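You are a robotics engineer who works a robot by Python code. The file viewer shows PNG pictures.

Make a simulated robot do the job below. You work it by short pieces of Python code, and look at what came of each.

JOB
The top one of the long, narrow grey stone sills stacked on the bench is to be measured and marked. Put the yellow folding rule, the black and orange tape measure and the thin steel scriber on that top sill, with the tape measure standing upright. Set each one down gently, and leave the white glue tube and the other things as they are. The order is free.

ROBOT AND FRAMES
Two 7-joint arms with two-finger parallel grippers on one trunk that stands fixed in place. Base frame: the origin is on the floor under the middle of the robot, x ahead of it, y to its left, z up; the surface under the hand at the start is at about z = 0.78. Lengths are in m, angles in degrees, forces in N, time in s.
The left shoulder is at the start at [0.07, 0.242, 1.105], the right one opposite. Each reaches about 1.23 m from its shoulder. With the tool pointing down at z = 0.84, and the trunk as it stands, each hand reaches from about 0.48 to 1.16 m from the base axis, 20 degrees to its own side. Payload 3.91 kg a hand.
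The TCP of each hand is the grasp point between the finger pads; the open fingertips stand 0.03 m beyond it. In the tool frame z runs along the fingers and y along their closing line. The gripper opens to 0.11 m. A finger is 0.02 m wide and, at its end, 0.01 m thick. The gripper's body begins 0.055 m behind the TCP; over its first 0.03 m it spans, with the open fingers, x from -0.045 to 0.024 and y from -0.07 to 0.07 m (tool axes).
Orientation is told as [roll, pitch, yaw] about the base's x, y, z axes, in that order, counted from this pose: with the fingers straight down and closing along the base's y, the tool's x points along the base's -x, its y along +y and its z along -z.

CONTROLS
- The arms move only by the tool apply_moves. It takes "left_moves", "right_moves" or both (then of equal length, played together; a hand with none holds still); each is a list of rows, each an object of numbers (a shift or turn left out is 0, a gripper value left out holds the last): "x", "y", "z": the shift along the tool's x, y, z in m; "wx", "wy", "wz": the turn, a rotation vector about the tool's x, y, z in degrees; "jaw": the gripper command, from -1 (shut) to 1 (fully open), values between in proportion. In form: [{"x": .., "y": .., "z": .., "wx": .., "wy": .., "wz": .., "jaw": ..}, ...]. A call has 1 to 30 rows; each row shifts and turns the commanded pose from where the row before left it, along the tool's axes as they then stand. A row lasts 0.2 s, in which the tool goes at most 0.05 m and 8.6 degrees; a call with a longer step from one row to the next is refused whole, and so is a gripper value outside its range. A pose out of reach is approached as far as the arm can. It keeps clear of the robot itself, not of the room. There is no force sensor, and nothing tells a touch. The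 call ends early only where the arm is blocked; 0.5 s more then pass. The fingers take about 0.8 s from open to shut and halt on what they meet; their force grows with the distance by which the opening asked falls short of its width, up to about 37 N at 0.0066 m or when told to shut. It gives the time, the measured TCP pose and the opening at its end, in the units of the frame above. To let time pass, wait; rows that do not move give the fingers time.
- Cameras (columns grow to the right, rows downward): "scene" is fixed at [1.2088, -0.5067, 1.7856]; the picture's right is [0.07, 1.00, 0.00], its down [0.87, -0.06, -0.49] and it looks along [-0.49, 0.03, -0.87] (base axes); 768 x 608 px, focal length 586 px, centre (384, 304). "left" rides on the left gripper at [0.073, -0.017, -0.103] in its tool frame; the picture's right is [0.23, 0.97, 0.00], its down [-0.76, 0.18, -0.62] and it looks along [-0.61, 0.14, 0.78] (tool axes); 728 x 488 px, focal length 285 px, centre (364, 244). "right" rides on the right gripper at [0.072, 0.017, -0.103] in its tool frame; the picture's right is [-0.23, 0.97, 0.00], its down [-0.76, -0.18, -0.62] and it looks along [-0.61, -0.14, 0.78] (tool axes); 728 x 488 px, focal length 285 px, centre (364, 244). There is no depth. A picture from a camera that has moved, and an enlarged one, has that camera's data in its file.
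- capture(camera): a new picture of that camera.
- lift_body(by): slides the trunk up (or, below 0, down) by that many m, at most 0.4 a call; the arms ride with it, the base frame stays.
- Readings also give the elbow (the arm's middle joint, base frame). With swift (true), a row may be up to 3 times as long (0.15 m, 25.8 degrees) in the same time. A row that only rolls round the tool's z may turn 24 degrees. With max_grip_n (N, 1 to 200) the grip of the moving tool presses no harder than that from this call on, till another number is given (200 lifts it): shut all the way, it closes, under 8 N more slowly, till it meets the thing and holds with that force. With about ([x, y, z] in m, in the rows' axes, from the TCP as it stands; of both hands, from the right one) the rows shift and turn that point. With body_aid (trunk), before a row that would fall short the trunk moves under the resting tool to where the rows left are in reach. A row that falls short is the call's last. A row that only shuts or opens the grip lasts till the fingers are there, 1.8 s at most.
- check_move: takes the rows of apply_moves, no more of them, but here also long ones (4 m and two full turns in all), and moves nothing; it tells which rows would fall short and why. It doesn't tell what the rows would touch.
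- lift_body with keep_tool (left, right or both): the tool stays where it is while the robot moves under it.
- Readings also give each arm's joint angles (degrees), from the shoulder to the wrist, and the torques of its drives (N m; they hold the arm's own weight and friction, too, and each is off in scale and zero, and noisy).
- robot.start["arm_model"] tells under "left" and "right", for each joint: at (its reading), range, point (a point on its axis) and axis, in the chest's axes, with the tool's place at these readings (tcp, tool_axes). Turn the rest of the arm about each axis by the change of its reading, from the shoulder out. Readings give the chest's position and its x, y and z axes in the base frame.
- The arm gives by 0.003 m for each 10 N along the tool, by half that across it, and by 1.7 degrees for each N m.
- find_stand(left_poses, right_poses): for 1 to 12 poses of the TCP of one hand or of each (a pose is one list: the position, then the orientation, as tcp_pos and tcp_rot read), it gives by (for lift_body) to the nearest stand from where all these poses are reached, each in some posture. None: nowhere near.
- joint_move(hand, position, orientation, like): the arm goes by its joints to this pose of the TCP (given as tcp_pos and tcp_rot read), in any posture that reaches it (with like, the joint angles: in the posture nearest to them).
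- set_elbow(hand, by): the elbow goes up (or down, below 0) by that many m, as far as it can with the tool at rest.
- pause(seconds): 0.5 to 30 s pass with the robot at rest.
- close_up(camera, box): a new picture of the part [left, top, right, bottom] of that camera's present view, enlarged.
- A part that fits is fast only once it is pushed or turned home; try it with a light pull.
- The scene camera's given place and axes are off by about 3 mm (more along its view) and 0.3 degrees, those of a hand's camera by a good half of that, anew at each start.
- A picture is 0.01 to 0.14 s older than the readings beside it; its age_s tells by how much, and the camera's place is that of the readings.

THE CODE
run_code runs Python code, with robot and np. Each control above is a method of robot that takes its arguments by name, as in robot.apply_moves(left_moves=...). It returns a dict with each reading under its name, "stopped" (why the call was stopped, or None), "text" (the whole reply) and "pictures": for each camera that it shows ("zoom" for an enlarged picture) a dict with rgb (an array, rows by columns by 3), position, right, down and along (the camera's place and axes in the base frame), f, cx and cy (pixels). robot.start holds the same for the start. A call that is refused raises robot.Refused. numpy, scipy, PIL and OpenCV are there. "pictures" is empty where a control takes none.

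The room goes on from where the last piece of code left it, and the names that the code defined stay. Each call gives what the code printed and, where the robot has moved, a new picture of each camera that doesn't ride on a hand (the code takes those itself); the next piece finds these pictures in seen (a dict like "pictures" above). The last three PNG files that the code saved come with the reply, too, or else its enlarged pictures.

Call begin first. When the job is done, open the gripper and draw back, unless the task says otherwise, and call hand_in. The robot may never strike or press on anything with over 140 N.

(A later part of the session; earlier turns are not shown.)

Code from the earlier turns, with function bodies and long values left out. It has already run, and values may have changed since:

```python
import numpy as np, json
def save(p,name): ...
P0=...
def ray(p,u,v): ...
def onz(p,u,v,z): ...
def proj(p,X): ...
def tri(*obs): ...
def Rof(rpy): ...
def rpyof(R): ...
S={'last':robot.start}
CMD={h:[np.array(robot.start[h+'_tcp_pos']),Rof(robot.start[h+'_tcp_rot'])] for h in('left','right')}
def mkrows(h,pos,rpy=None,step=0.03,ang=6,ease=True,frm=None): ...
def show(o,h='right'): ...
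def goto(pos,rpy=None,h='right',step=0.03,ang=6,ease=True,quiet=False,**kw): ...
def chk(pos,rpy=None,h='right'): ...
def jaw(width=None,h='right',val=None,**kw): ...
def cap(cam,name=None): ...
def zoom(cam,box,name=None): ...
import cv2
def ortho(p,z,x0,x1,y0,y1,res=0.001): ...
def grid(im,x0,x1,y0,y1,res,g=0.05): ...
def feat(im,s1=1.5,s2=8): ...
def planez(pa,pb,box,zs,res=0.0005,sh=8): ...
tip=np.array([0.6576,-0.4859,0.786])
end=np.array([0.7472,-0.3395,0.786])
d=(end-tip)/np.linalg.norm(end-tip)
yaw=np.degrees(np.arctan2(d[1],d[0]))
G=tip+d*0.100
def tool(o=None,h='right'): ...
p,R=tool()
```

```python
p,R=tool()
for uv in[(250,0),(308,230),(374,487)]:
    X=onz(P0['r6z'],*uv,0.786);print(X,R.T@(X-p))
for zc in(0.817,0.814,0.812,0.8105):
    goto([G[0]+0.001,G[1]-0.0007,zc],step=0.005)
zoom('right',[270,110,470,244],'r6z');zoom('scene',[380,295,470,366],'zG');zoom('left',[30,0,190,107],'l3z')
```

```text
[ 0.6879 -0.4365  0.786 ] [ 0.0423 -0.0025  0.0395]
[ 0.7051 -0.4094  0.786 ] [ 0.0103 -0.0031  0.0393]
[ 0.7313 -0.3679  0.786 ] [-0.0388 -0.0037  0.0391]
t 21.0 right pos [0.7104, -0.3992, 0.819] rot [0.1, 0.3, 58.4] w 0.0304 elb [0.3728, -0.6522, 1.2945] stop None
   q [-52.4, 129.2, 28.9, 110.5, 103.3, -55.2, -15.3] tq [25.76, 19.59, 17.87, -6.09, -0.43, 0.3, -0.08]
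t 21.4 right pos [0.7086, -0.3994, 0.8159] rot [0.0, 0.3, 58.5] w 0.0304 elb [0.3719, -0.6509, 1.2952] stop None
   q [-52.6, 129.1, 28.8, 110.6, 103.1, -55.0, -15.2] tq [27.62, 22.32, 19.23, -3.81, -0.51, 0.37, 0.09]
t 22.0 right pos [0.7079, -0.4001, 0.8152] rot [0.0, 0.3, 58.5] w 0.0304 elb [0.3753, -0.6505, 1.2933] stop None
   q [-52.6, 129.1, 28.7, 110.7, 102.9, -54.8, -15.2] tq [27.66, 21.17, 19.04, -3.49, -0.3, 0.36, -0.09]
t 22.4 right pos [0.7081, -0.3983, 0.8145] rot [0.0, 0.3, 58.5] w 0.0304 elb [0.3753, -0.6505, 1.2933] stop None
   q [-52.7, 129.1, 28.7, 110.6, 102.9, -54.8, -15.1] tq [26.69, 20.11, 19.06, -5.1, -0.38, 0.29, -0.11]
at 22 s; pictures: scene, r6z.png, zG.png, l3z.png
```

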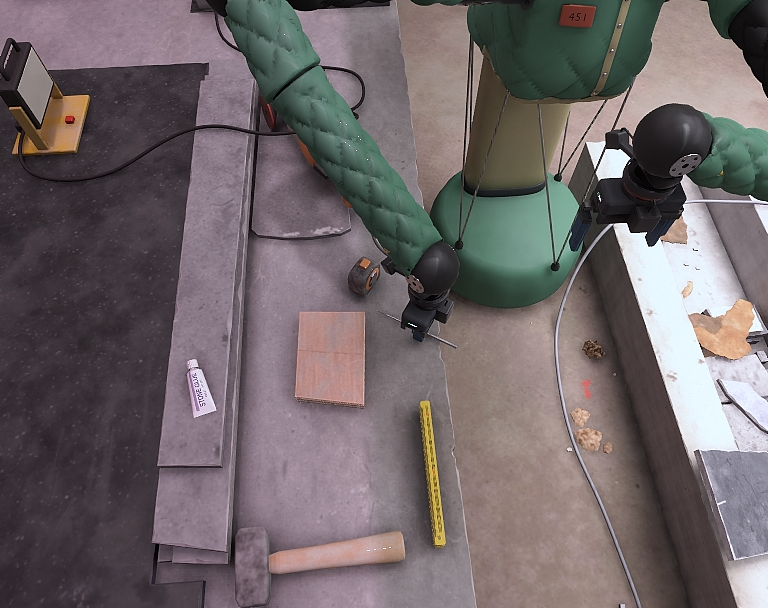

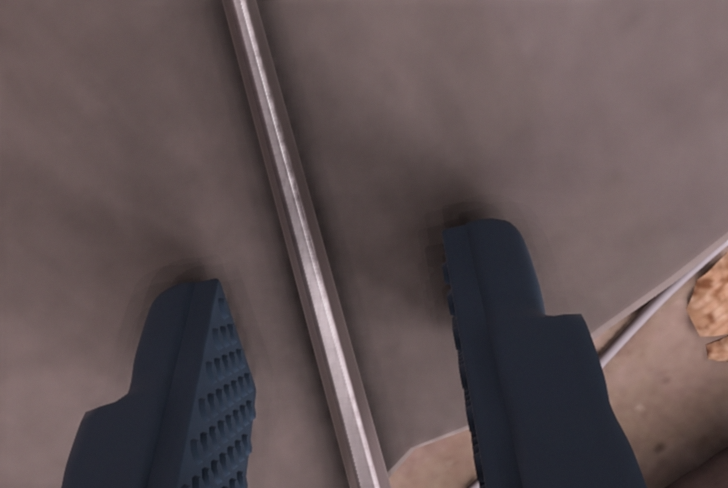

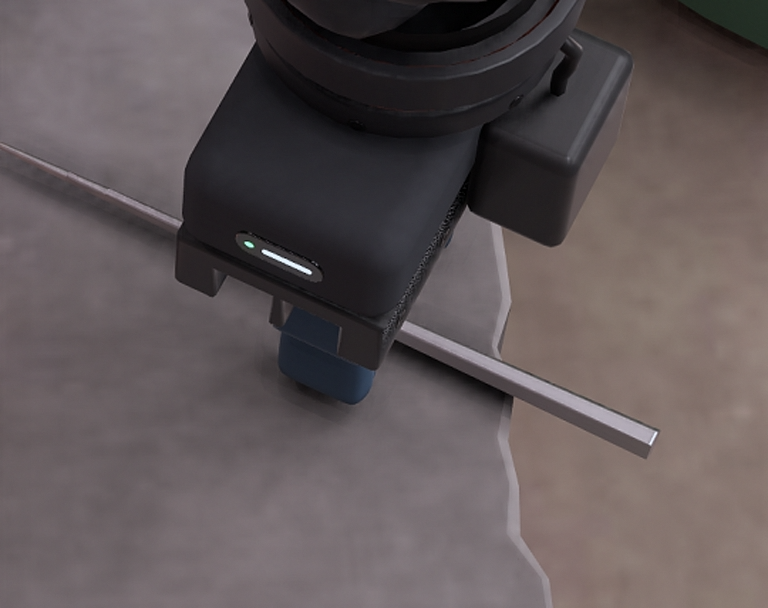

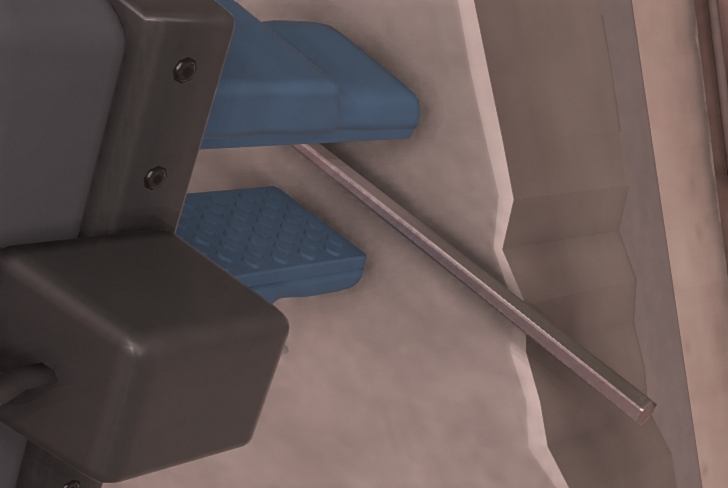

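```python
def track(pa,pb,box,m=60):
    x0,y0,x1,y1=box
    a=pa['rgb'][y0:y1,x0:x1].astype('f4').mean(2);X0=max(0,x0-m);Y0=max(0,y0-m);b=pb['rgb'][Y0:y1+m,X0:x1+m].astype('f4').mean(2)
    c=cv2.matchTemplate(b,a,cv2.TM_CCOEFF_NORMED);i,j=np.unravel_index(c.argmax(),c.shape)
    def sub(a,b,c): return 0.5*(a-c)/(a-2*b+c)
    return np.array([j+X0-x0+sub(*c[i,j-1:j+2]),i+Y0-y0+sub(*c[i-1:i+2,j])]),round(float(c.max()),3)
G2=G+np.array([0.001,-0.0007,0])+0.0028*np.array([0.853,-0.522,0])
goto([G2[0],G2[1],0.816],step=0.005)
ref=zoom('left',[30,0,190,107]);refs=zoom('scene',[380,295,470,366])
p,R=tool();X=p+R@np.array([-0.01,-0.0152,0.03]);print('per mm',proj(ref,X-[0,0,.001])-proj(ref,X),proj(refs,X-[0,0,.001])-proj(refs,X))
for zc in(0.8125,0.811,0.8095,0.808):
    goto([G2[0],G2[1],zc],step=0.005); robot.pause(seconds=0.5)
    a=zoom('left',[30,0,190,107]);b=zoom('scene',[380,295,470,366])
    print(zc,track(ref,a,(150,140,300,330)),track(refs,b,(170,200,400,330)))
zoom('right',[270,110,470,244],'r6z');zoom('scene',[380,295,470,366],'zG');zoom('left',[30,0,190,107],'l3z')
```

```text
t 23.1 right pos [0.7126, -0.4028, 0.8184] rot [0.1, 0.2, 58.4] w 0.0304 elb [0.3725, -0.6508, 1.2961] stop None
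   q [-52.4, 129.1, 28.9, 110.2, 103.4, -55.2, -15.7] tq [26.62, 20.8, 19.68, -2.86, -0.25, 0.05, 0.03]
per mm [ 2.8588 -0.4818] [-0.2538  1.9774]
t 23.6 right pos [0.7122, -0.4037, 0.8141] rot [0.1, 0.2, 58.4] w 0.0304 elb [0.372, -0.6515, 1.294] stop None
   q [-52.8, 129.2, 28.8, 110.1, 103.2, -54.9, -15.7] tq [27.36, 20.58, 19.87, -3.8, -0.3, 0.44, 0.12]
0.8125 (array([16.2821, -0.8291]), 0.964) (array([-2.9127, 10.1751]), 0.978)
t 24.5 right pos [0.7125, -0.4012, 0.814] rot [0.1, 0.3, 58.5] w 0.0304 elb [0.3721, -0.6497, 1.2956] stop None
   q [-52.9, 129.3, 28.8, 110.0, 103.2, -54.8, -15.6] tq [27.49, 20.93, 18.6, -5.64, -0.5, 0.33, 0.19]
0.811 (array([22.678 ,  0.1295]), 0.953) (array([-1.3252, 13.3165]), 0.973)
t 25.5 right pos [0.7108, -0.4009, 0.8122] rot [0.1, 0.3, 58.5] w 0.0304 elb [0.371, -0.6495, 1.2932] stop None
   q [-53.0, 129.3, 28.8, 110.1, 103.0, -54.7, -15.5] tq [27.45, 20.47, 19.44, -5.38, -0.21, 0.26, -0.14]
0.8095 (array([31.5473, -4.6658]), 0.933) (array([ 0.5825, 14.0678]), 0.974)
t 26.6 right pos [0.7113, -0.4019, 0.8111] rot [0.1, 0.3, 58.5] w 0.0304 elb [0.371, -0.6495, 1.2932] stop None
   q [-53.1, 129.3, 28.7, 110.2, 102.9, -54.5, -15.3] tq [27.13, 21.92, 19.16, -4.4, -0.32, 0.07, 0.03]
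0.808 (array([34.9646, -9.2973]), 0.908) (array([-0.3616, 13.3085]), 0.972)
at 27 s; pictures: scene, r6z.png, zG.png, l3z.png
```

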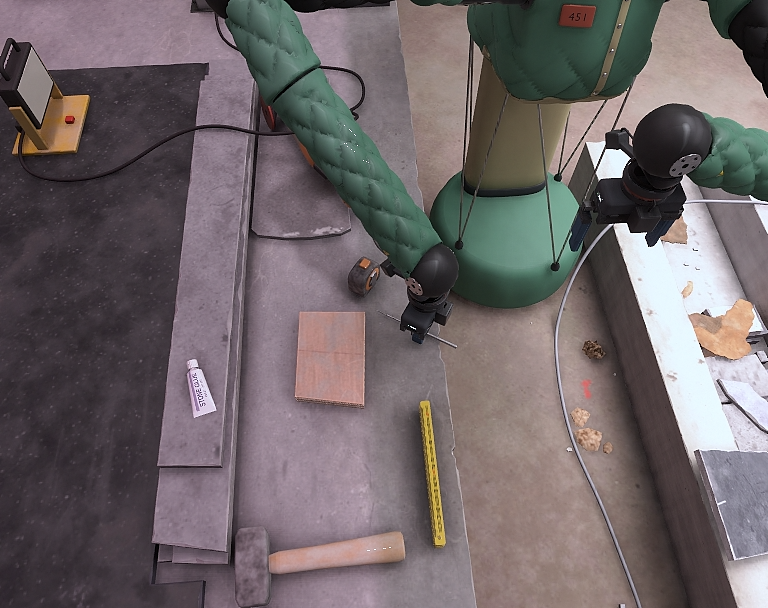

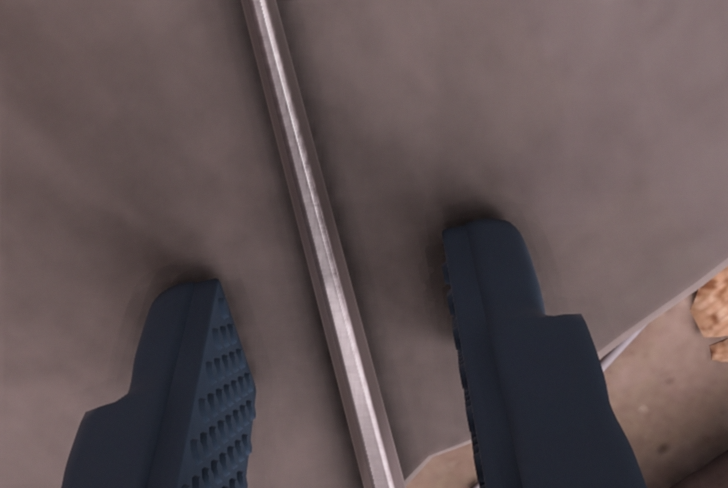

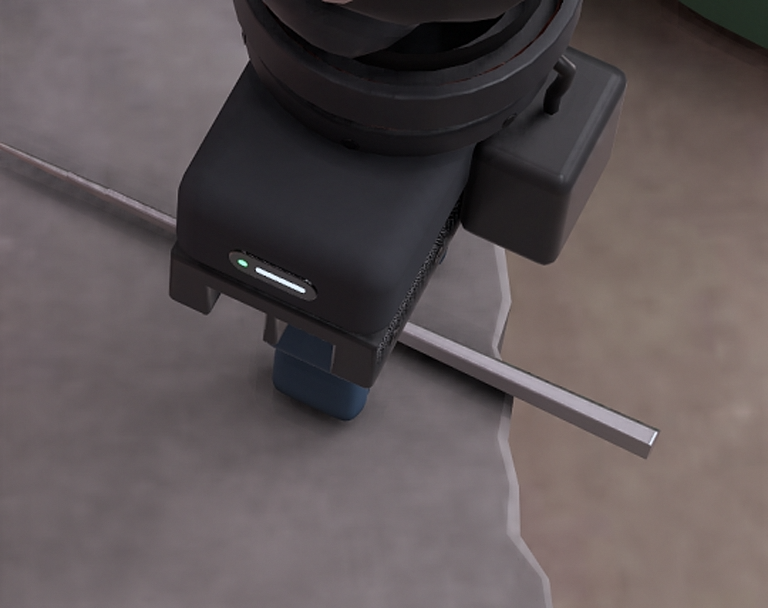

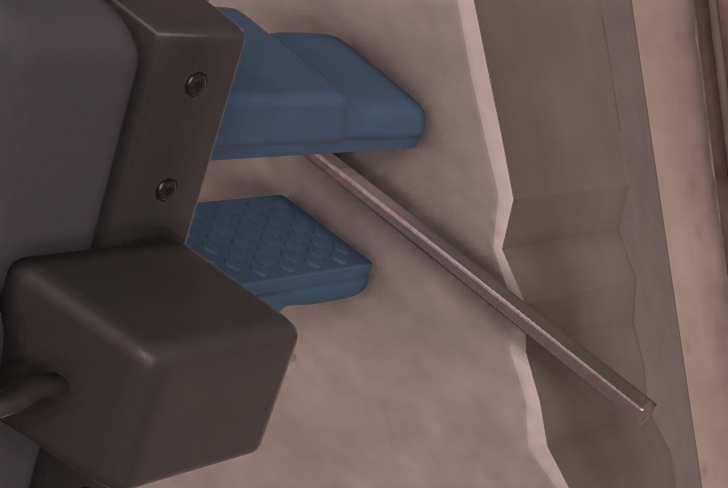

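```python
goto([G2[0],G2[1],0.809],step=0.005)
o=jaw(val=-1,max_grip_n=20)
o=robot.pause(seconds=0.5);show(o);S['last']=o
zoom('right',[270,110,470,244],'r7a')
goto([G2[0],G2[1],0.83],step=0.006)
cap('right','r7');zoom('left',[0,0,200,134],'l4z')
```

```text
t 27.4 right pos [0.7113, -0.4018, 0.8112] rot [0.1, 0.3, 58.5] w 0.0304 elb [0.371, -0.6495, 1.2932] stop None
   q [-53.1, 129.3, 28.7, 110.2, 102.9, -54.5, -15.3] tq [27.82, 21.23, 19.83, -4.43, -0.42, 0.3, 0.07]
t 29.0 right pos [0.7105, -0.4018, 0.8124] rot [0.2, -0.1, 58.4] w 0.0065 elb [0.3767, -0.6499, 1.2933] stop None
   q [-53.0, 129.1, 28.8, 110.2, 103.0, -54.5, -15.5] tq [26.59, 19.6, 18.73, -5.63, -0.15, 0.53, -0.02]
t 29.5 right pos [0.7105, -0.4018, 0.8124] rot [0.2, -0.1, 58.4] w 0.0065 elb [0.3767, -0.6499, 1.2933] stop None
   q [-53.0, 129.1, 28.8, 110.2, 103.0, -54.5, -15.5] tq [27.65, 21.19, 19.75, -4.55, 0.08, 0.27, 0.0]
t 31.0 right pos [0.7123, -0.4024, 0.8321] rot [0.2, -0.1, 58.4] w 0.0065 elb [0.364, -0.6543, 1.3021] stop None
   q [-51.3, 128.7, 29.1, 110.4, 104.2, -56.1, -16.3] tq [27.98, 19.65, 20.08, -5.42, -0.2, 0.01, 0.17]
at 31 s; pictures: scene, r7a.png, r7.png, l4z.png
```

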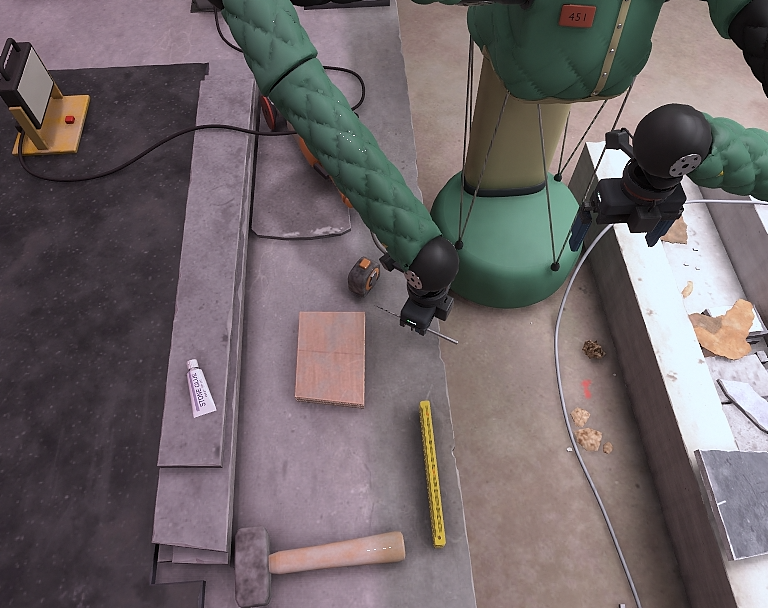

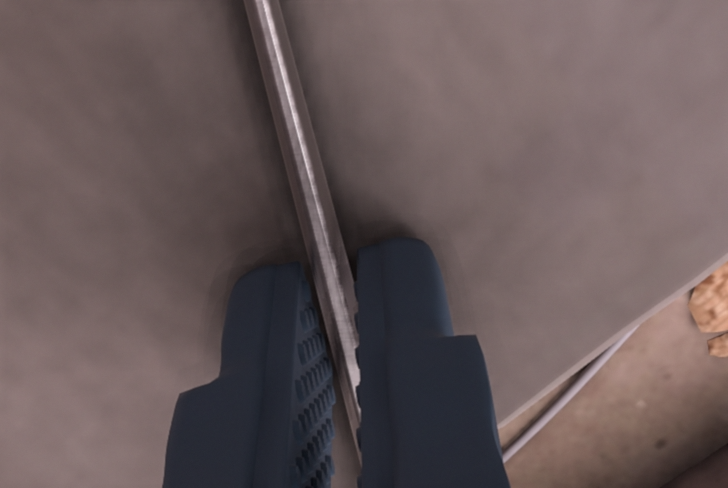

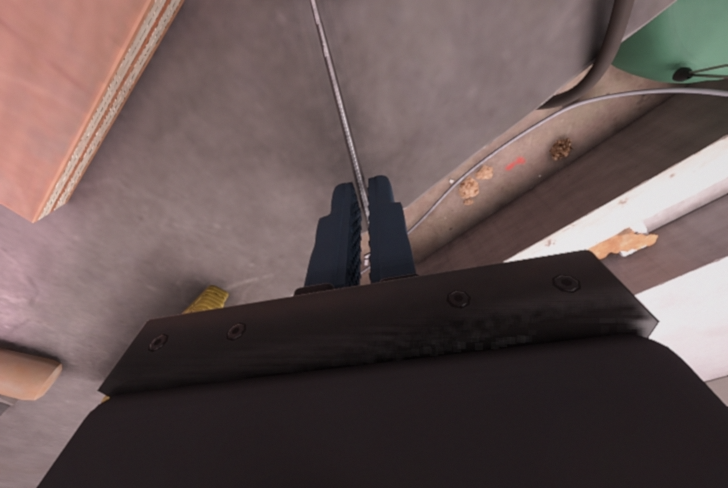

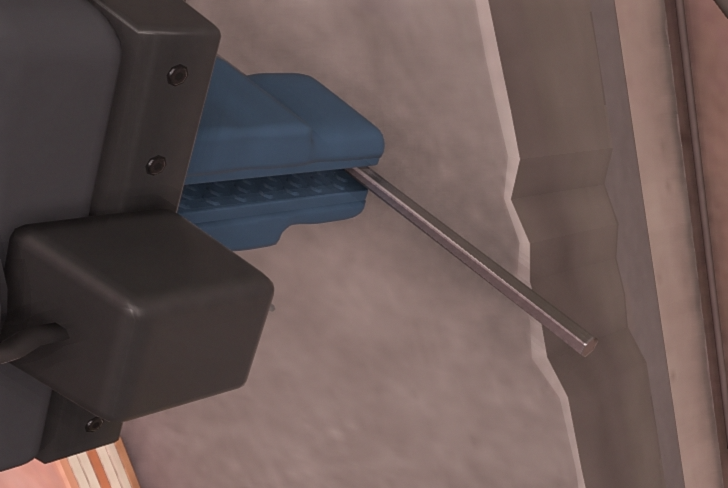

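```python
zoom('scene',[365,275,475,362],'zG')
goto([G2[0],G2[1],0.96],step=0.02)
chk([0.64,-0.778,0.96],[0,0,0])
goto([0.64,-0.778,0.96],[0,0,0],step=0.025,ang=5)
goto([0.64,-0.778,0.915],step=0.012)
cap('right','r8')
c=proj(P0['scene'],[0.63,-0.778,0.89]);zoom('scene',[c[0]-75,c[1]-60,c[0]+75,c[1]+59],'zH')
```

```text
t 33.2 right pos [0.7116, -0.4019, 0.9625] rot [0.2, -0.1, 58.4] w 0.0065 elb [0.3155, -0.6641, 1.3436] stop None
   q [-40.6, 127.0, 31.3, 111.0, 111.2, -66.8, -19.4] tq [24.28, 26.8, 21.17, -7.42, -0.27, 0.19, -0.08]
every row is in reach
t 38.0 right pos [0.6361, -0.7779, 0.9617] rot [-0.3, 0.2, 0.2] w 0.0 elb [0.1281, -0.7731, 1.2007] stop None
   q [-12.7, 100.3, 8.5, 93.0, 99.3, -84.9, 4.3] tq [16.27, 57.43, 23.9, -1.79, -0.17, 0.38, -0.14]
t 39.7 right pos [0.6377, -0.7763, 0.9169] rot [-0.3, 0.2, 0.2] w 0.0 elb [0.131, -0.7737, 1.1946] stop None
   q [-17.0, 100.1, 8.5, 93.2, 98.7, -80.6, 4.6] tq [15.9, 55.28, 25.28, -3.1, -0.3, 0.01, 0.12]
at 40 s; pictures: scene, zG.png, r8.png, zH.png
```

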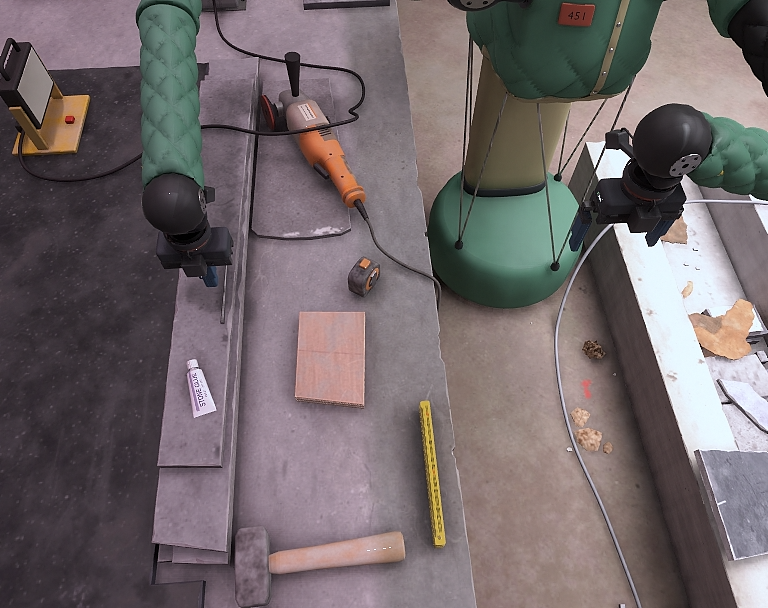

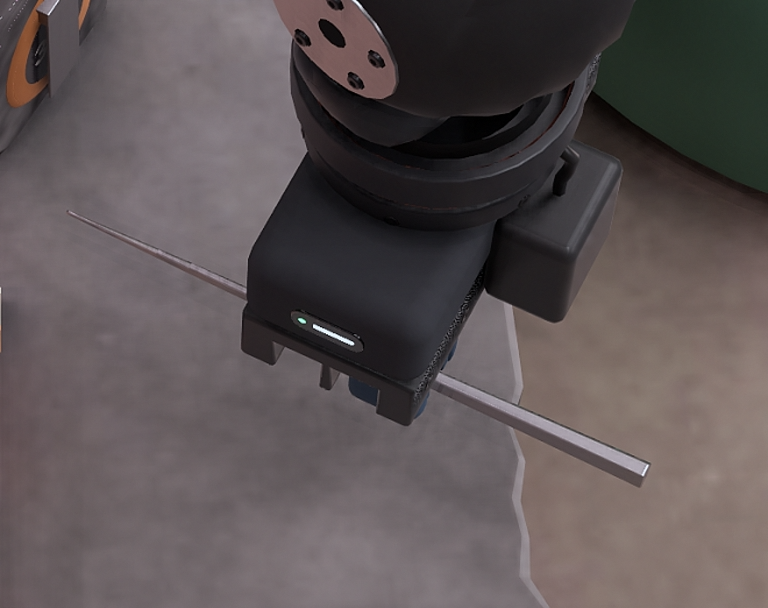

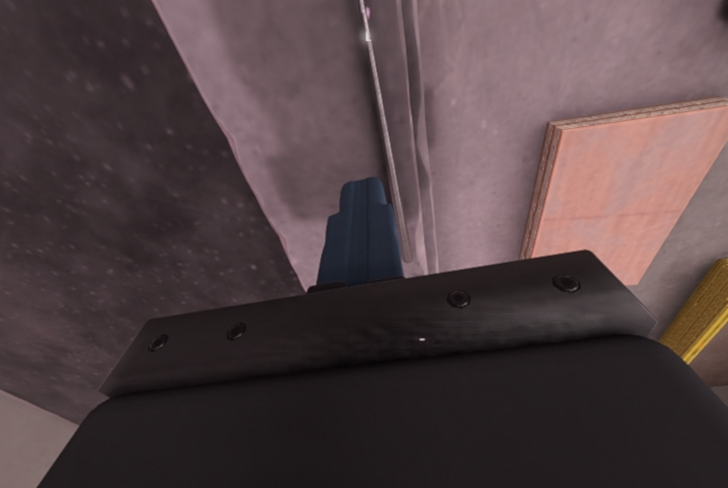

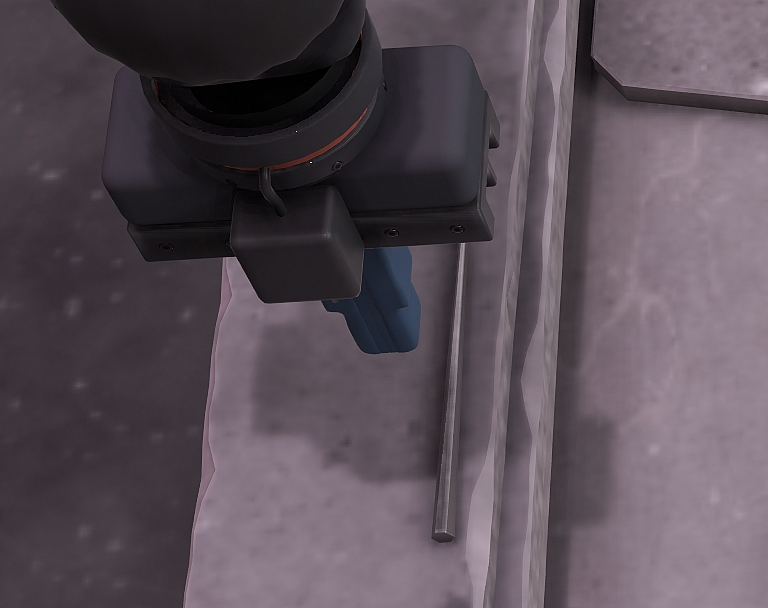

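```python
goto([0.64,-0.778,0.97],step=0.02)
jaw(0.03)
goto([0.60,-0.765,0.97],step=0.02)
cap('right','r9');zoom('right',[250,0,510,260],'r9z')
c=proj(P0['scene'],[0.63,-0.76,0.86]);zoom('scene',[c[0]-70,c[1]-55,c[0]+70,c[1]+55],'zI')
```

```text
t 41.1 right pos [0.6396, -0.7764, 0.9726] rot [-0.3, 0.2, 0.2] w 0.0 elb [0.1322, -0.773, 1.2052] stop None
   q [-13.1, 101.2, 9.1, 92.8, 100.3, -85.1, 4.4] tq [16.01, 55.57, 25.45, -2.9, -0.07, 0.21, 0.08]
t 41.8 right pos [0.6388, -0.7742, 0.9728] rot [0.0, 0.3, -0.3] w 0.0301 elb [0.1342, -0.7745, 1.2059] stop None
   q [-12.8, 101.2, 9.0, 92.8, 100.3, -85.2, 4.9] tq [15.19, 55.3, 24.59, -2.9, -0.2, 0.15, 0.16]
t 43.3 right pos [0.5978, -0.7653, 0.9716] rot [-0.2, -0.1, 0.0] w 0.0301 elb [0.1012, -0.7824, 1.0537] stop None
   q [-4.1, 83.2, 17.5, 98.8, 84.8, -103.6, 6.8] tq [13.34, 56.96, 24.81, 4.82, -0.17, 0.55, -0.08]
at 43 s; pictures: scene, r9.png, r9z.png, zI.png
```

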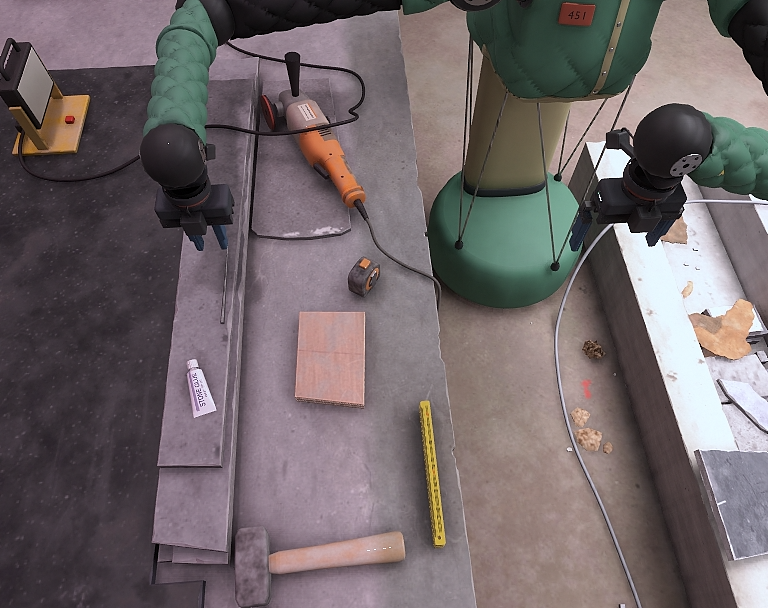

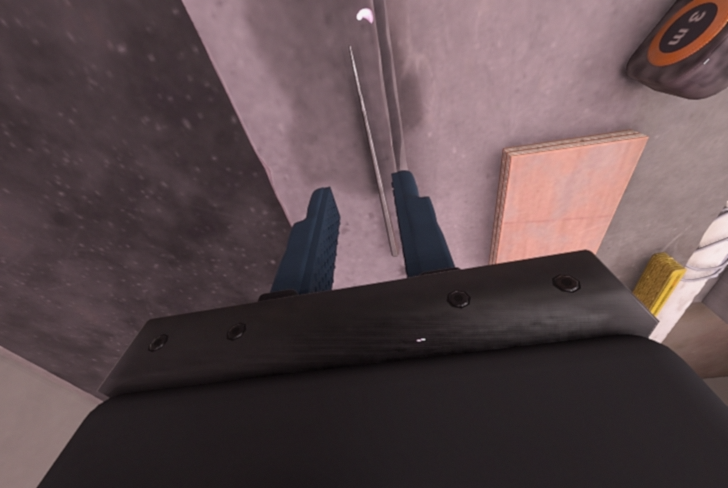

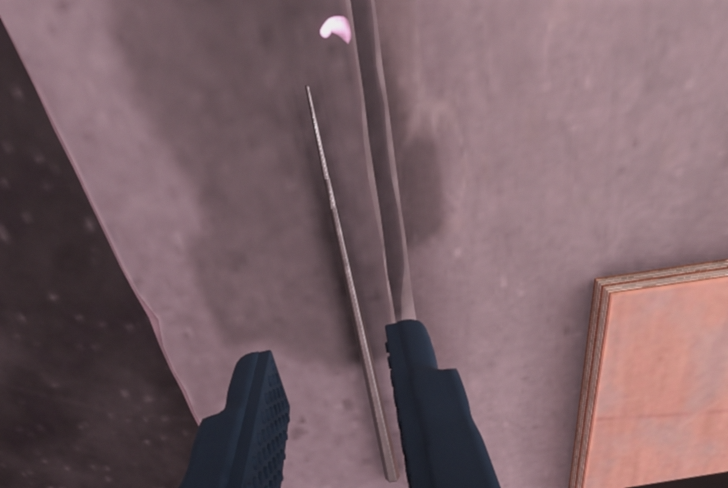

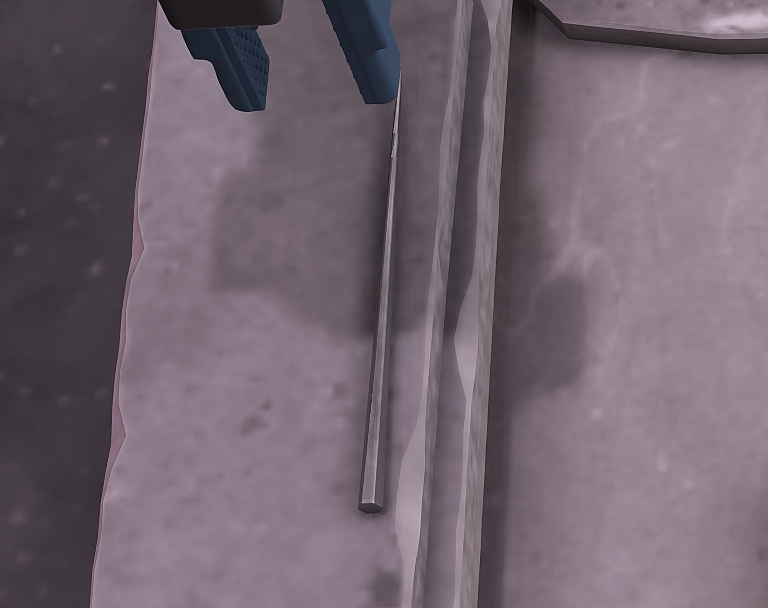

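```python
o=robot.set_elbow(hand='right',by=0.28);show(o);S['last']=o;print(o['text'])
print('end',tri((P0['zI'],371,507),(P0['r9z'],392,481),(P0['r8'],407,260)))
print('tip',tri((P0['zI'],400,68),(P0['r9z'],307,86)))
print('notch',tri((P0['zI'],143,246),(P0['r9z'],159,320)))
p=cap('right','r10');zoom('right',[250,0,510,260],'r10z')
zoom('scene',[230,30,400,220],'zJ')
```

```text
t 44.8 right pos [0.5982, -0.7655, 0.9717] rot [-0.1, -0.1, 0.0] w 0.0301 elb [0.0948, -0.7822, 1.0808] stop None
   q [-16.0, 85.9, 26.0, 98.8, 87.2, -100.0, 7.0] tq [13.23, 54.51, 24.05, 1.38, -0.17, 0.3, 0.07]
time: 44.8
left_tcp_pos: [0.7015, -0.1184, 1.0595]
left_tcp_rot: [0.0, 0.1, 0.0]
left_gripper_width: 0.1102
left_joint angles: [81.1, 13.1, -63.6, 99.2, 84.4, -115.1, 82.9]
left_joint torques: [47.71, 1.12, 9.94, 3.66, -0.44, -0.28, -0.25]
left_elbow: [0.5984, 0.3342, 1.0465]
right_tcp_pos: [0.5982, -0.7655, 0.9717]
right_tcp_rot: [-0.1, -0.1, 0.0]
right_gripper_width: 0.0301
right_joint angles: [-16.0, 85.9, 26.0, 98.8, 87.2, -100.0, 7.0]
right_joint torques: [13.23, 54.51, 24.05, 1.38, -0.17, 0.3, 0.07]
right_elbow: [0.0948, -0.7822, 1.0808]
right hand out of reach, approached as far as the arm can: row 1
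trunk travel left (down, up): [-0.55, 0.39]
chest position: [0.0093, -0.0059, 1.1117]
chest axes: [[1.0, 0.0001, -0.0081], [-0.0001, 1.0, 0.0051], [0.0081, -0.0051, 1.0]]
end (array([ 0.7095, -0.7592,  0.8652]), [0.0005, 0.001, 0.0007])
tip (array([ 0.537 , -0.7594,  0.8664]), [0.0003, 0.0003])
notch (array([ 0.6019, -0.8425,  0.8615]), [0.0008, 0.0008])
at 45 s; pictures: scene, r10.png, r10z.png, zJ.png
```

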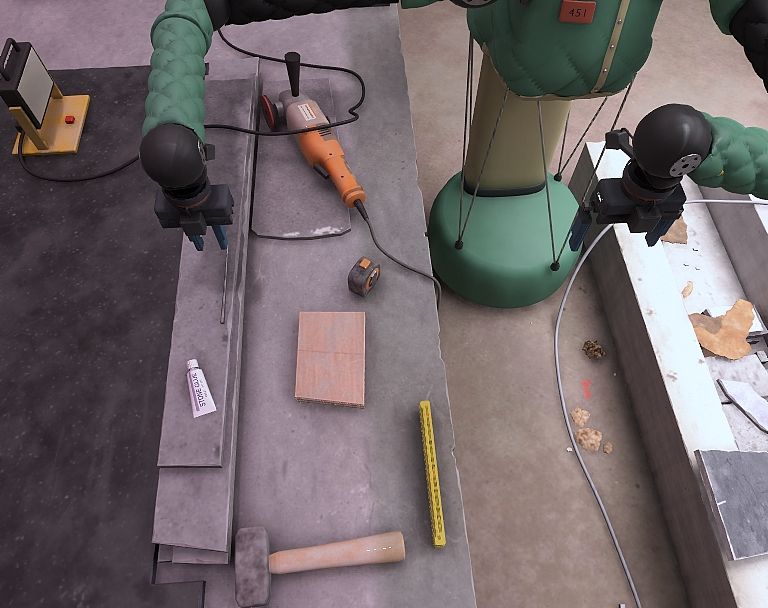

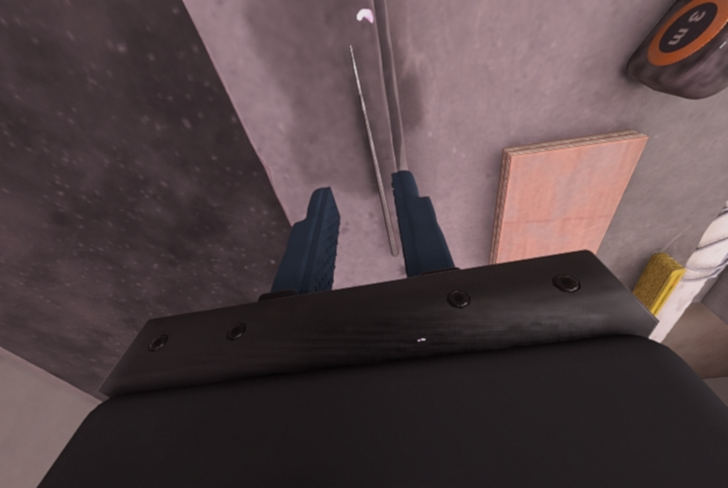

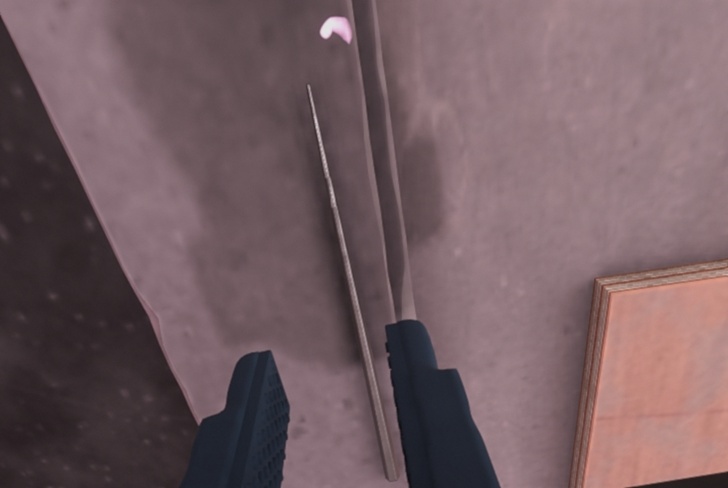

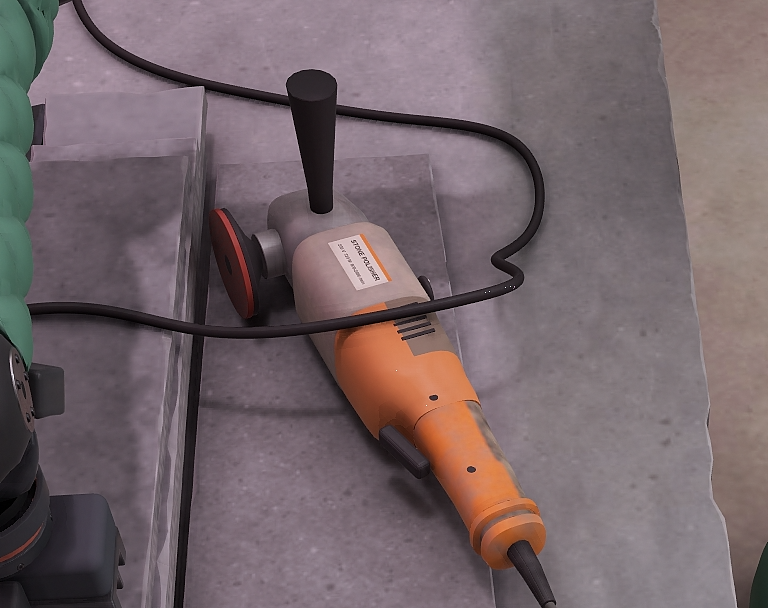

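```python
o=robot.lift_body(by=0.12);show(o);show(o,'left');S['last']=o
def sync(o):
    for h in('left','right'): CMD[h]=[np.array(o[h+'_tcp_pos']),Rof(o[h+'_tcp_rot'])]
    S['last']=o
sync(o)
try:
    o=robot.joint_move(hand='right',position=[0.64,-0.76,1.08],orientation=[0,0,0],like=[-15,122,12,97,118,-68,5]);show(o);sync(o)
    print(o['text'])
except robot.Refused as e: print(e)
```

```text
t 46.9 right pos [0.5984, -0.7666, 1.092] rot [-0.1, 0.0, 0.0] w 0.0301 elb [0.0961, -0.7799, 1.1965] stop None
   q [-15.2, 85.8, 25.5, 98.8, 87.2, -100.3, 7.0] tq [12.81, 55.83, 27.02, 3.18, -0.22, 0.1, 0.19]
t 46.9 left pos [0.7028, -0.1187, 1.1787] rot [0.1, 0.2, 0.0] w 0.1102 elb [0.6026, 0.3306, 1.1624] stop None
   q [81.1, 13.0, -63.4, 99.3, 84.4, -115.3, 82.9] tq [48.23, 3.04, 10.8, 5.04, -0.35, -0.11, -0.24]
t 49.1 right pos [0.64, -0.7591, 1.0786] rot [0.2, 0.2, -0.2] w 0.0301 elb [0.1473, -0.7511, 1.4084] stop None
   q [-12.3, 110.3, -2.6, 94.7, 109.1, -73.4, 3.9] tq [17.13, 53.52, 23.39, -8.46, -0.25, 0.16, 0.05]
time: 49.1
left_tcp_pos: [0.7023, -0.1186, 1.1791]
left_tcp_rot: [0.0, 0.1, 0.0]
left_gripper_width: 0.1102
left_joint angles: [80.9, 13.1, -63.5, 99.5, 84.2, -115.1, 83.0]
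left_joint torques: [46.92, 2.86, 9.46, 4.62, -0.26, 0.02, -0.33]
left_elbow: [0.6019, 0.3339, 1.1658]
right_tcp_pos: [0.64, -0.7591, 1.0786]
right_tcp_rot: [0.2, 0.2, -0.2]
right_gripper_width: 0.0301
right_joint angles: [-12.3, 110.3, -2.6, 94.7, 109.1, -73.4, 3.9]
right_joint torques: [17.13, 53.52, 23.39, -8.46, -0.25, 0.16, 0.05]
right_elbow: [0.1473, -0.7511, 1.4084]
trunk travel left (down, up): [-0.678, 0.262]
chest position: [0.0109, -0.0067, 1.2332]
chest axes: [[1.0, 0.0, -0.0086], [0.0, 1.0, 0.0051], [0.0086, -0.0051, 0.9999]]
at 49 s; pictures: scene
```

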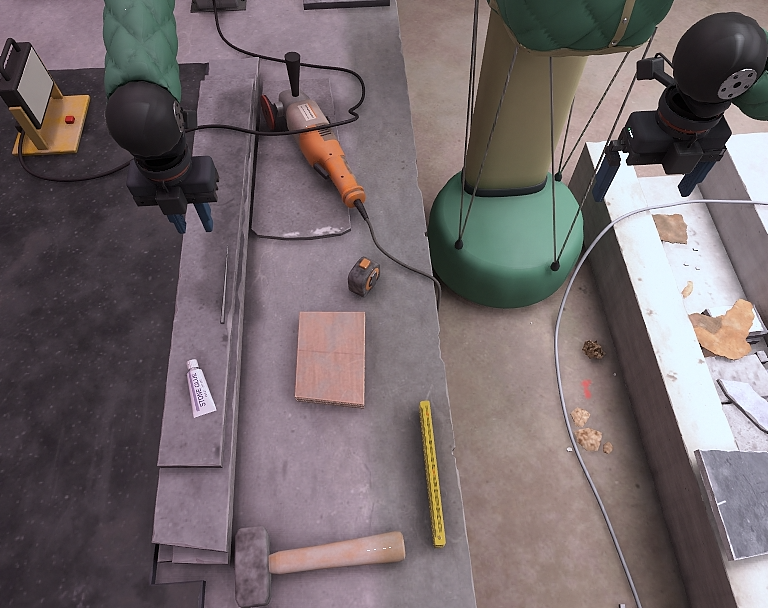

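```python
Xe,e=tri((P0['zG'],645,474),(P0['l4z'],588,347));print('held end',Xe,e,'tip z of fingers',0.8321-0.03)
print('finger corner',tri((P0['l4z'],367,192),(P0['r7'],360,215)))
tip=np.array([0.537,-0.7594,0.866]);end=np.array([0.7095,-0.7592,0.865]);G=tip+(end-tip)/0.1725*0.105
goto([G[0],G[1],0.96],[0,0,0],step=0.025)
jaw(0.022)
goto([G[0],G[1],0.908],step=0.012)
zoom('right',[270,110,470,244],'r11z');cap('right','r11')
c=proj(P0['scene'],[0.65,-0.76,0.865]);BOX=[int(c[0])-50,int(c[1])-45,int(c[0])+50,int(c[1])+34];zoom('scene',BOX,'zK')
```

```text
held end [ 0.749  -0.3401  0.808 ] [0.0009, 0.0009] tip z of fingers 0.8020999999999999
finger corner (array([ 0.721 , -0.3967,  0.8044]), [0.0002, 0.0002])
t 50.9 right pos [0.6417, -0.7609, 0.9601] rot [0.2, -0.1, -0.1] w 0.0301 elb [0.1752, -0.7567, 1.3672] stop None
   q [-25.6, 107.9, 1.2, 94.2, 105.6, -63.8, 5.0] tq [18.14, 49.31, 21.16, -6.2, -0.39, 0.4, -0.1]
t 51.5 right pos [0.6411, -0.7597, 0.959] rot [-0.2, 0.0, 0.0] w 0.0225 elb [0.1779, -0.7579, 1.3651] stop None
   q [-25.8, 108.0, 1.2, 94.3, 105.4, -63.7, 5.2] tq [16.21, 50.82, 21.63, -5.24, -0.21, 0.26, -0.05]
t 53.2 right pos [0.6419, -0.7615, 0.9093] rot [-0.2, 0.0, 0.0] w 0.0225 elb [0.1947, -0.7543, 1.3553] stop None
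   q [-33.9, 108.0, 4.5, 93.0, 104.9, -59.2, 5.2] tq [18.91, 45.82, 19.3, -4.81, -0.57, 0.21, 0.35]
at 53 s; pictures: scene, r11z.png, r11.png, zK.png
```

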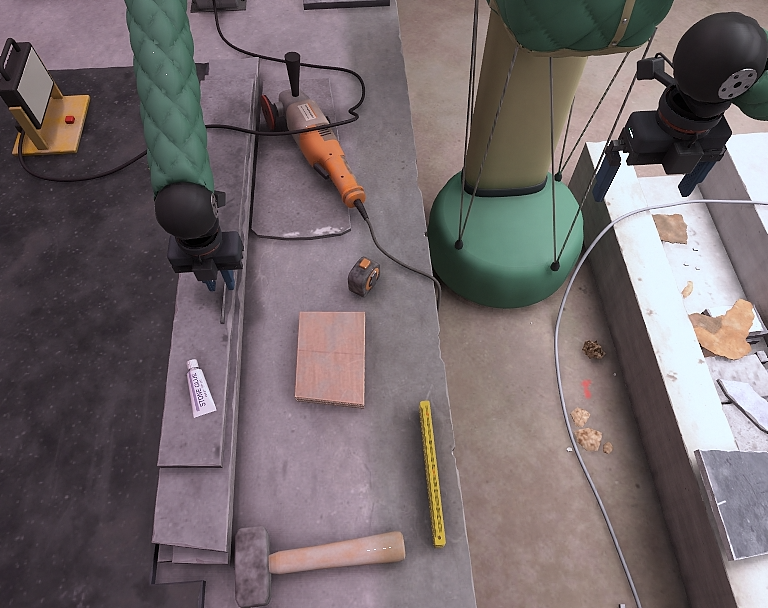

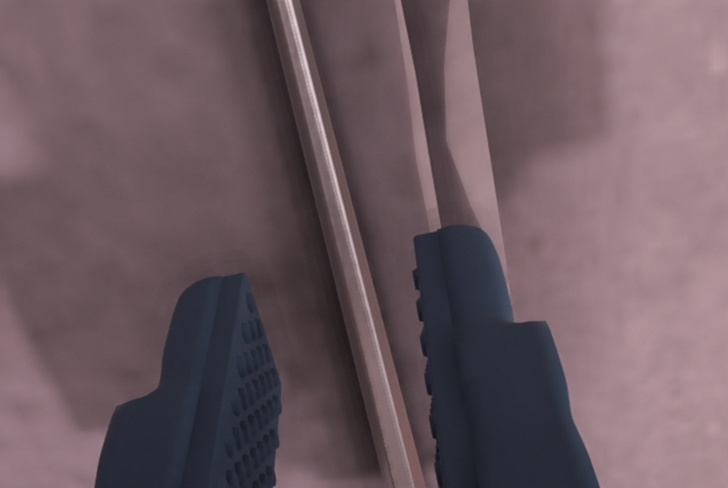

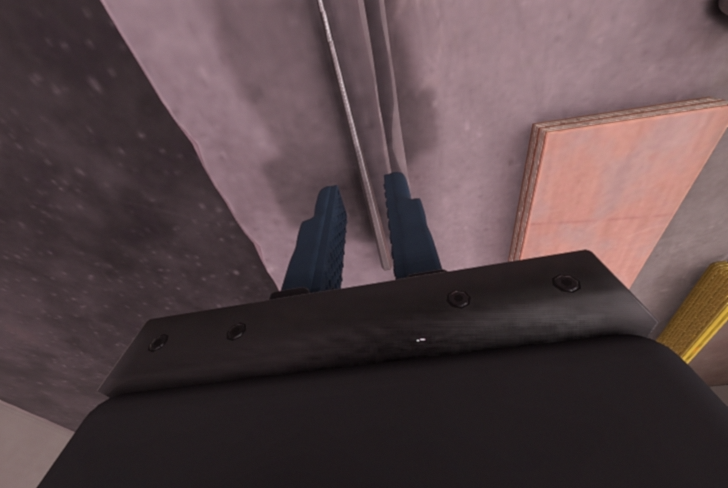

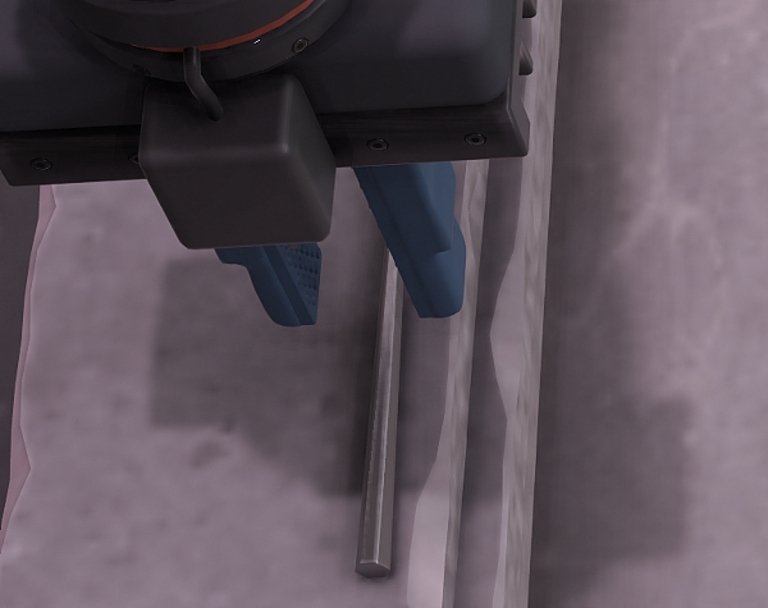

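```python
p,R=tool()
for uv in[(285,0),(345,240),(405,487)]:
    X=onz(P0['r11z'],*uv,0.8655);print(X,R.T@(X-p))
gy=G[1]+0.0015
goto([G[0],gy,0.897],step=0.005)
refs=zoom('scene',BOX)
p,R=tool();X=p+R@np.array([-0.01,0.0152,0.03]);print('per mm',proj(refs,X-[0,0,.001])-proj(refs,X))
for zc in(0.894,0.892,0.890,0.888):
    goto([G[0],gy,zc],step=0.005)
    b=zoom('scene',BOX)
    print(zc,track(refs,b,(150,120,330,260)))
zoom('right',[270,110,470,244],'r12z');zoom('scene',BOX,'zK')
```

```text
[ 0.6015 -0.7597  0.8655] [0.0404 0.002  0.0438]
[ 0.6362 -0.7596  0.8655] [0.0057 0.002  0.0438]
[ 0.6853 -0.7599  0.8655] [-0.0434  0.0018  0.0438]
t 54.7 right pos [0.6418, -0.7599, 0.8986] rot [-0.2, 0.0, 0.0] w 0.0225 elb [0.2017, -0.7559, 1.3534] stop None
   q [-36.0, 108.3, 5.4, 92.7, 105.0, -58.0, 5.3] tq [18.31, 44.32, 20.3, -4.8, -0.28, 0.34, -0.04]
per mm [0.955  2.1449]
t 55.3 right pos [0.6411, -0.7591, 0.8956] rot [-0.2, 0.0, 0.0] w 0.0225 elb [0.2023, -0.754, 1.3534] stop None
   q [-36.3, 108.2, 5.4, 92.7, 104.9, -57.7, 5.4] tq [18.89, 44.16, 19.09, -5.21, -0.28, 0.27, 0.09]
0.894 (array([6.7096, 5.2551]), 0.992)
t 56.0 right pos [0.643, -0.7603, 0.8939] rot [-0.2, 0.0, 0.0] w 0.0225 elb [0.2043, -0.7551, 1.3482] stop None
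   q [-36.8, 108.3, 5.7, 92.5, 105.1, -57.5, 5.2] tq [18.18, 45.34, 19.62, -5.99, -0.48, 0.13, 0.21]
0.892 (array([ 3.2575, 12.9768]), 0.988)
t 56.4 right pos [0.6428, -0.7595, 0.8912] rot [-0.2, 0.0, 0.0] w 0.0225 elb [0.2042, -0.7541, 1.3512] stop None
   q [-37.1, 108.3, 5.8, 92.3, 105.1, -57.4, 5.1] tq [19.13, 43.67, 20.99, -6.0, -0.17, 0.29, 0.13]
0.89 (array([ 2.9602, 17.8612]), 0.984)
t 56.9 right pos [0.6427, -0.7596, 0.8911] rot [-0.2, -0.1, 0.0] w 0.0225 elb [0.2023, -0.7549, 1.3476] stop None
   q [-37.2, 108.3, 5.8, 92.4, 105.0, -57.2, 5.2] tq [17.77, 43.95, 20.36, -4.78, -0.08, 0.08, -0.03]
0.888 (array([ 8.3767, 17.8072]), 0.978)
at 57 s; pictures: scene, r12z.png, zK.png
```

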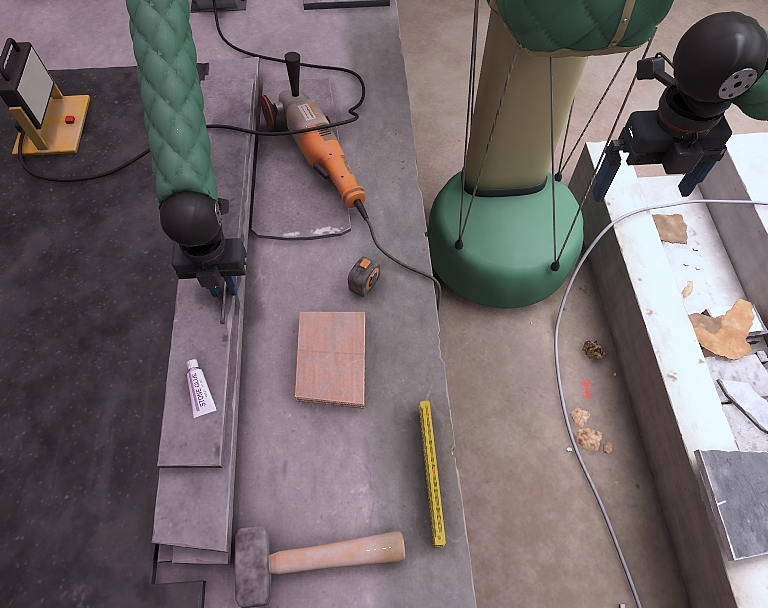

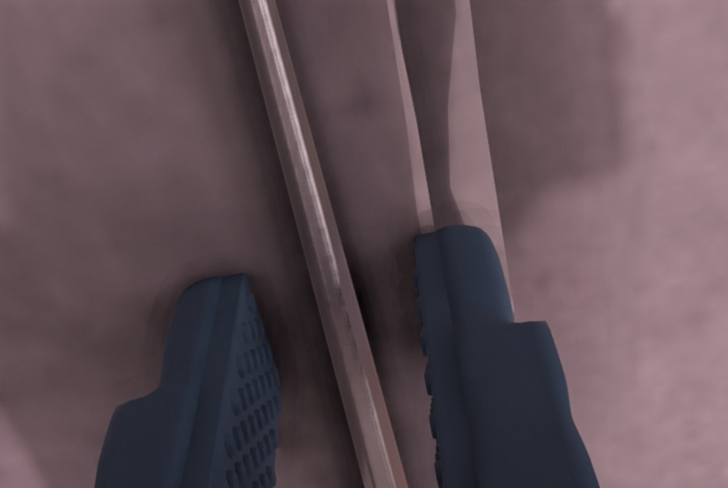

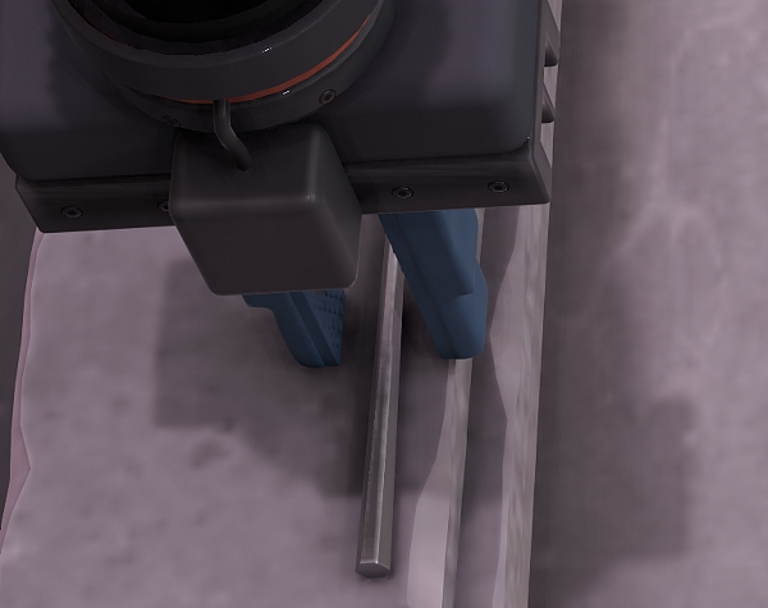

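```python
refh=P0['r12z']
for zc in(0.886,0.884):
    goto([G[0],gy,zc],step=0.005)
    b=zoom('scene',BOX);a=zoom('right',[270,110,470,244])
    print(zc,track(refs,b,(150,120,330,260)),track(refh,a,(380,62,520,200)))
zoom('right',[270,110,470,244],'r13z');zoom('scene',BOX,'zK')
```

```text
t 57.3 right pos [0.6427, -0.7598, 0.891] rot [-0.1, -0.1, 0.0] w 0.0224 elb [0.2023, -0.7549, 1.3476] stop None
   q [-37.4, 108.3, 5.9, 92.3, 105.1, -57.2, 5.1] tq [17.68, 41.88, 18.82, -4.18, -0.44, 0.61, 0.04]
0.886 (array([ 7.7743, 18.8244]), 0.979) (array([ 0.9866, -1.0012]), 0.998)
t 57.8 right pos [0.6428, -0.7597, 0.891] rot [-0.1, -0.1, 0.0] w 0.0223 elb [0.2047, -0.7522, 1.3473] stop None
   q [-38.0, 108.4, 6.3, 92.1, 105.4, -57.1, 4.9] tq [15.81, 40.42, 17.52, -3.9, -0.18, 1.17, 0.01]
0.884 (array([ 7.7941, 19.0348]), 0.978) (array([ 0.0244, -0.3731]), 0.997)
at 58 s; pictures: scene, r13z.png, zK.png
```

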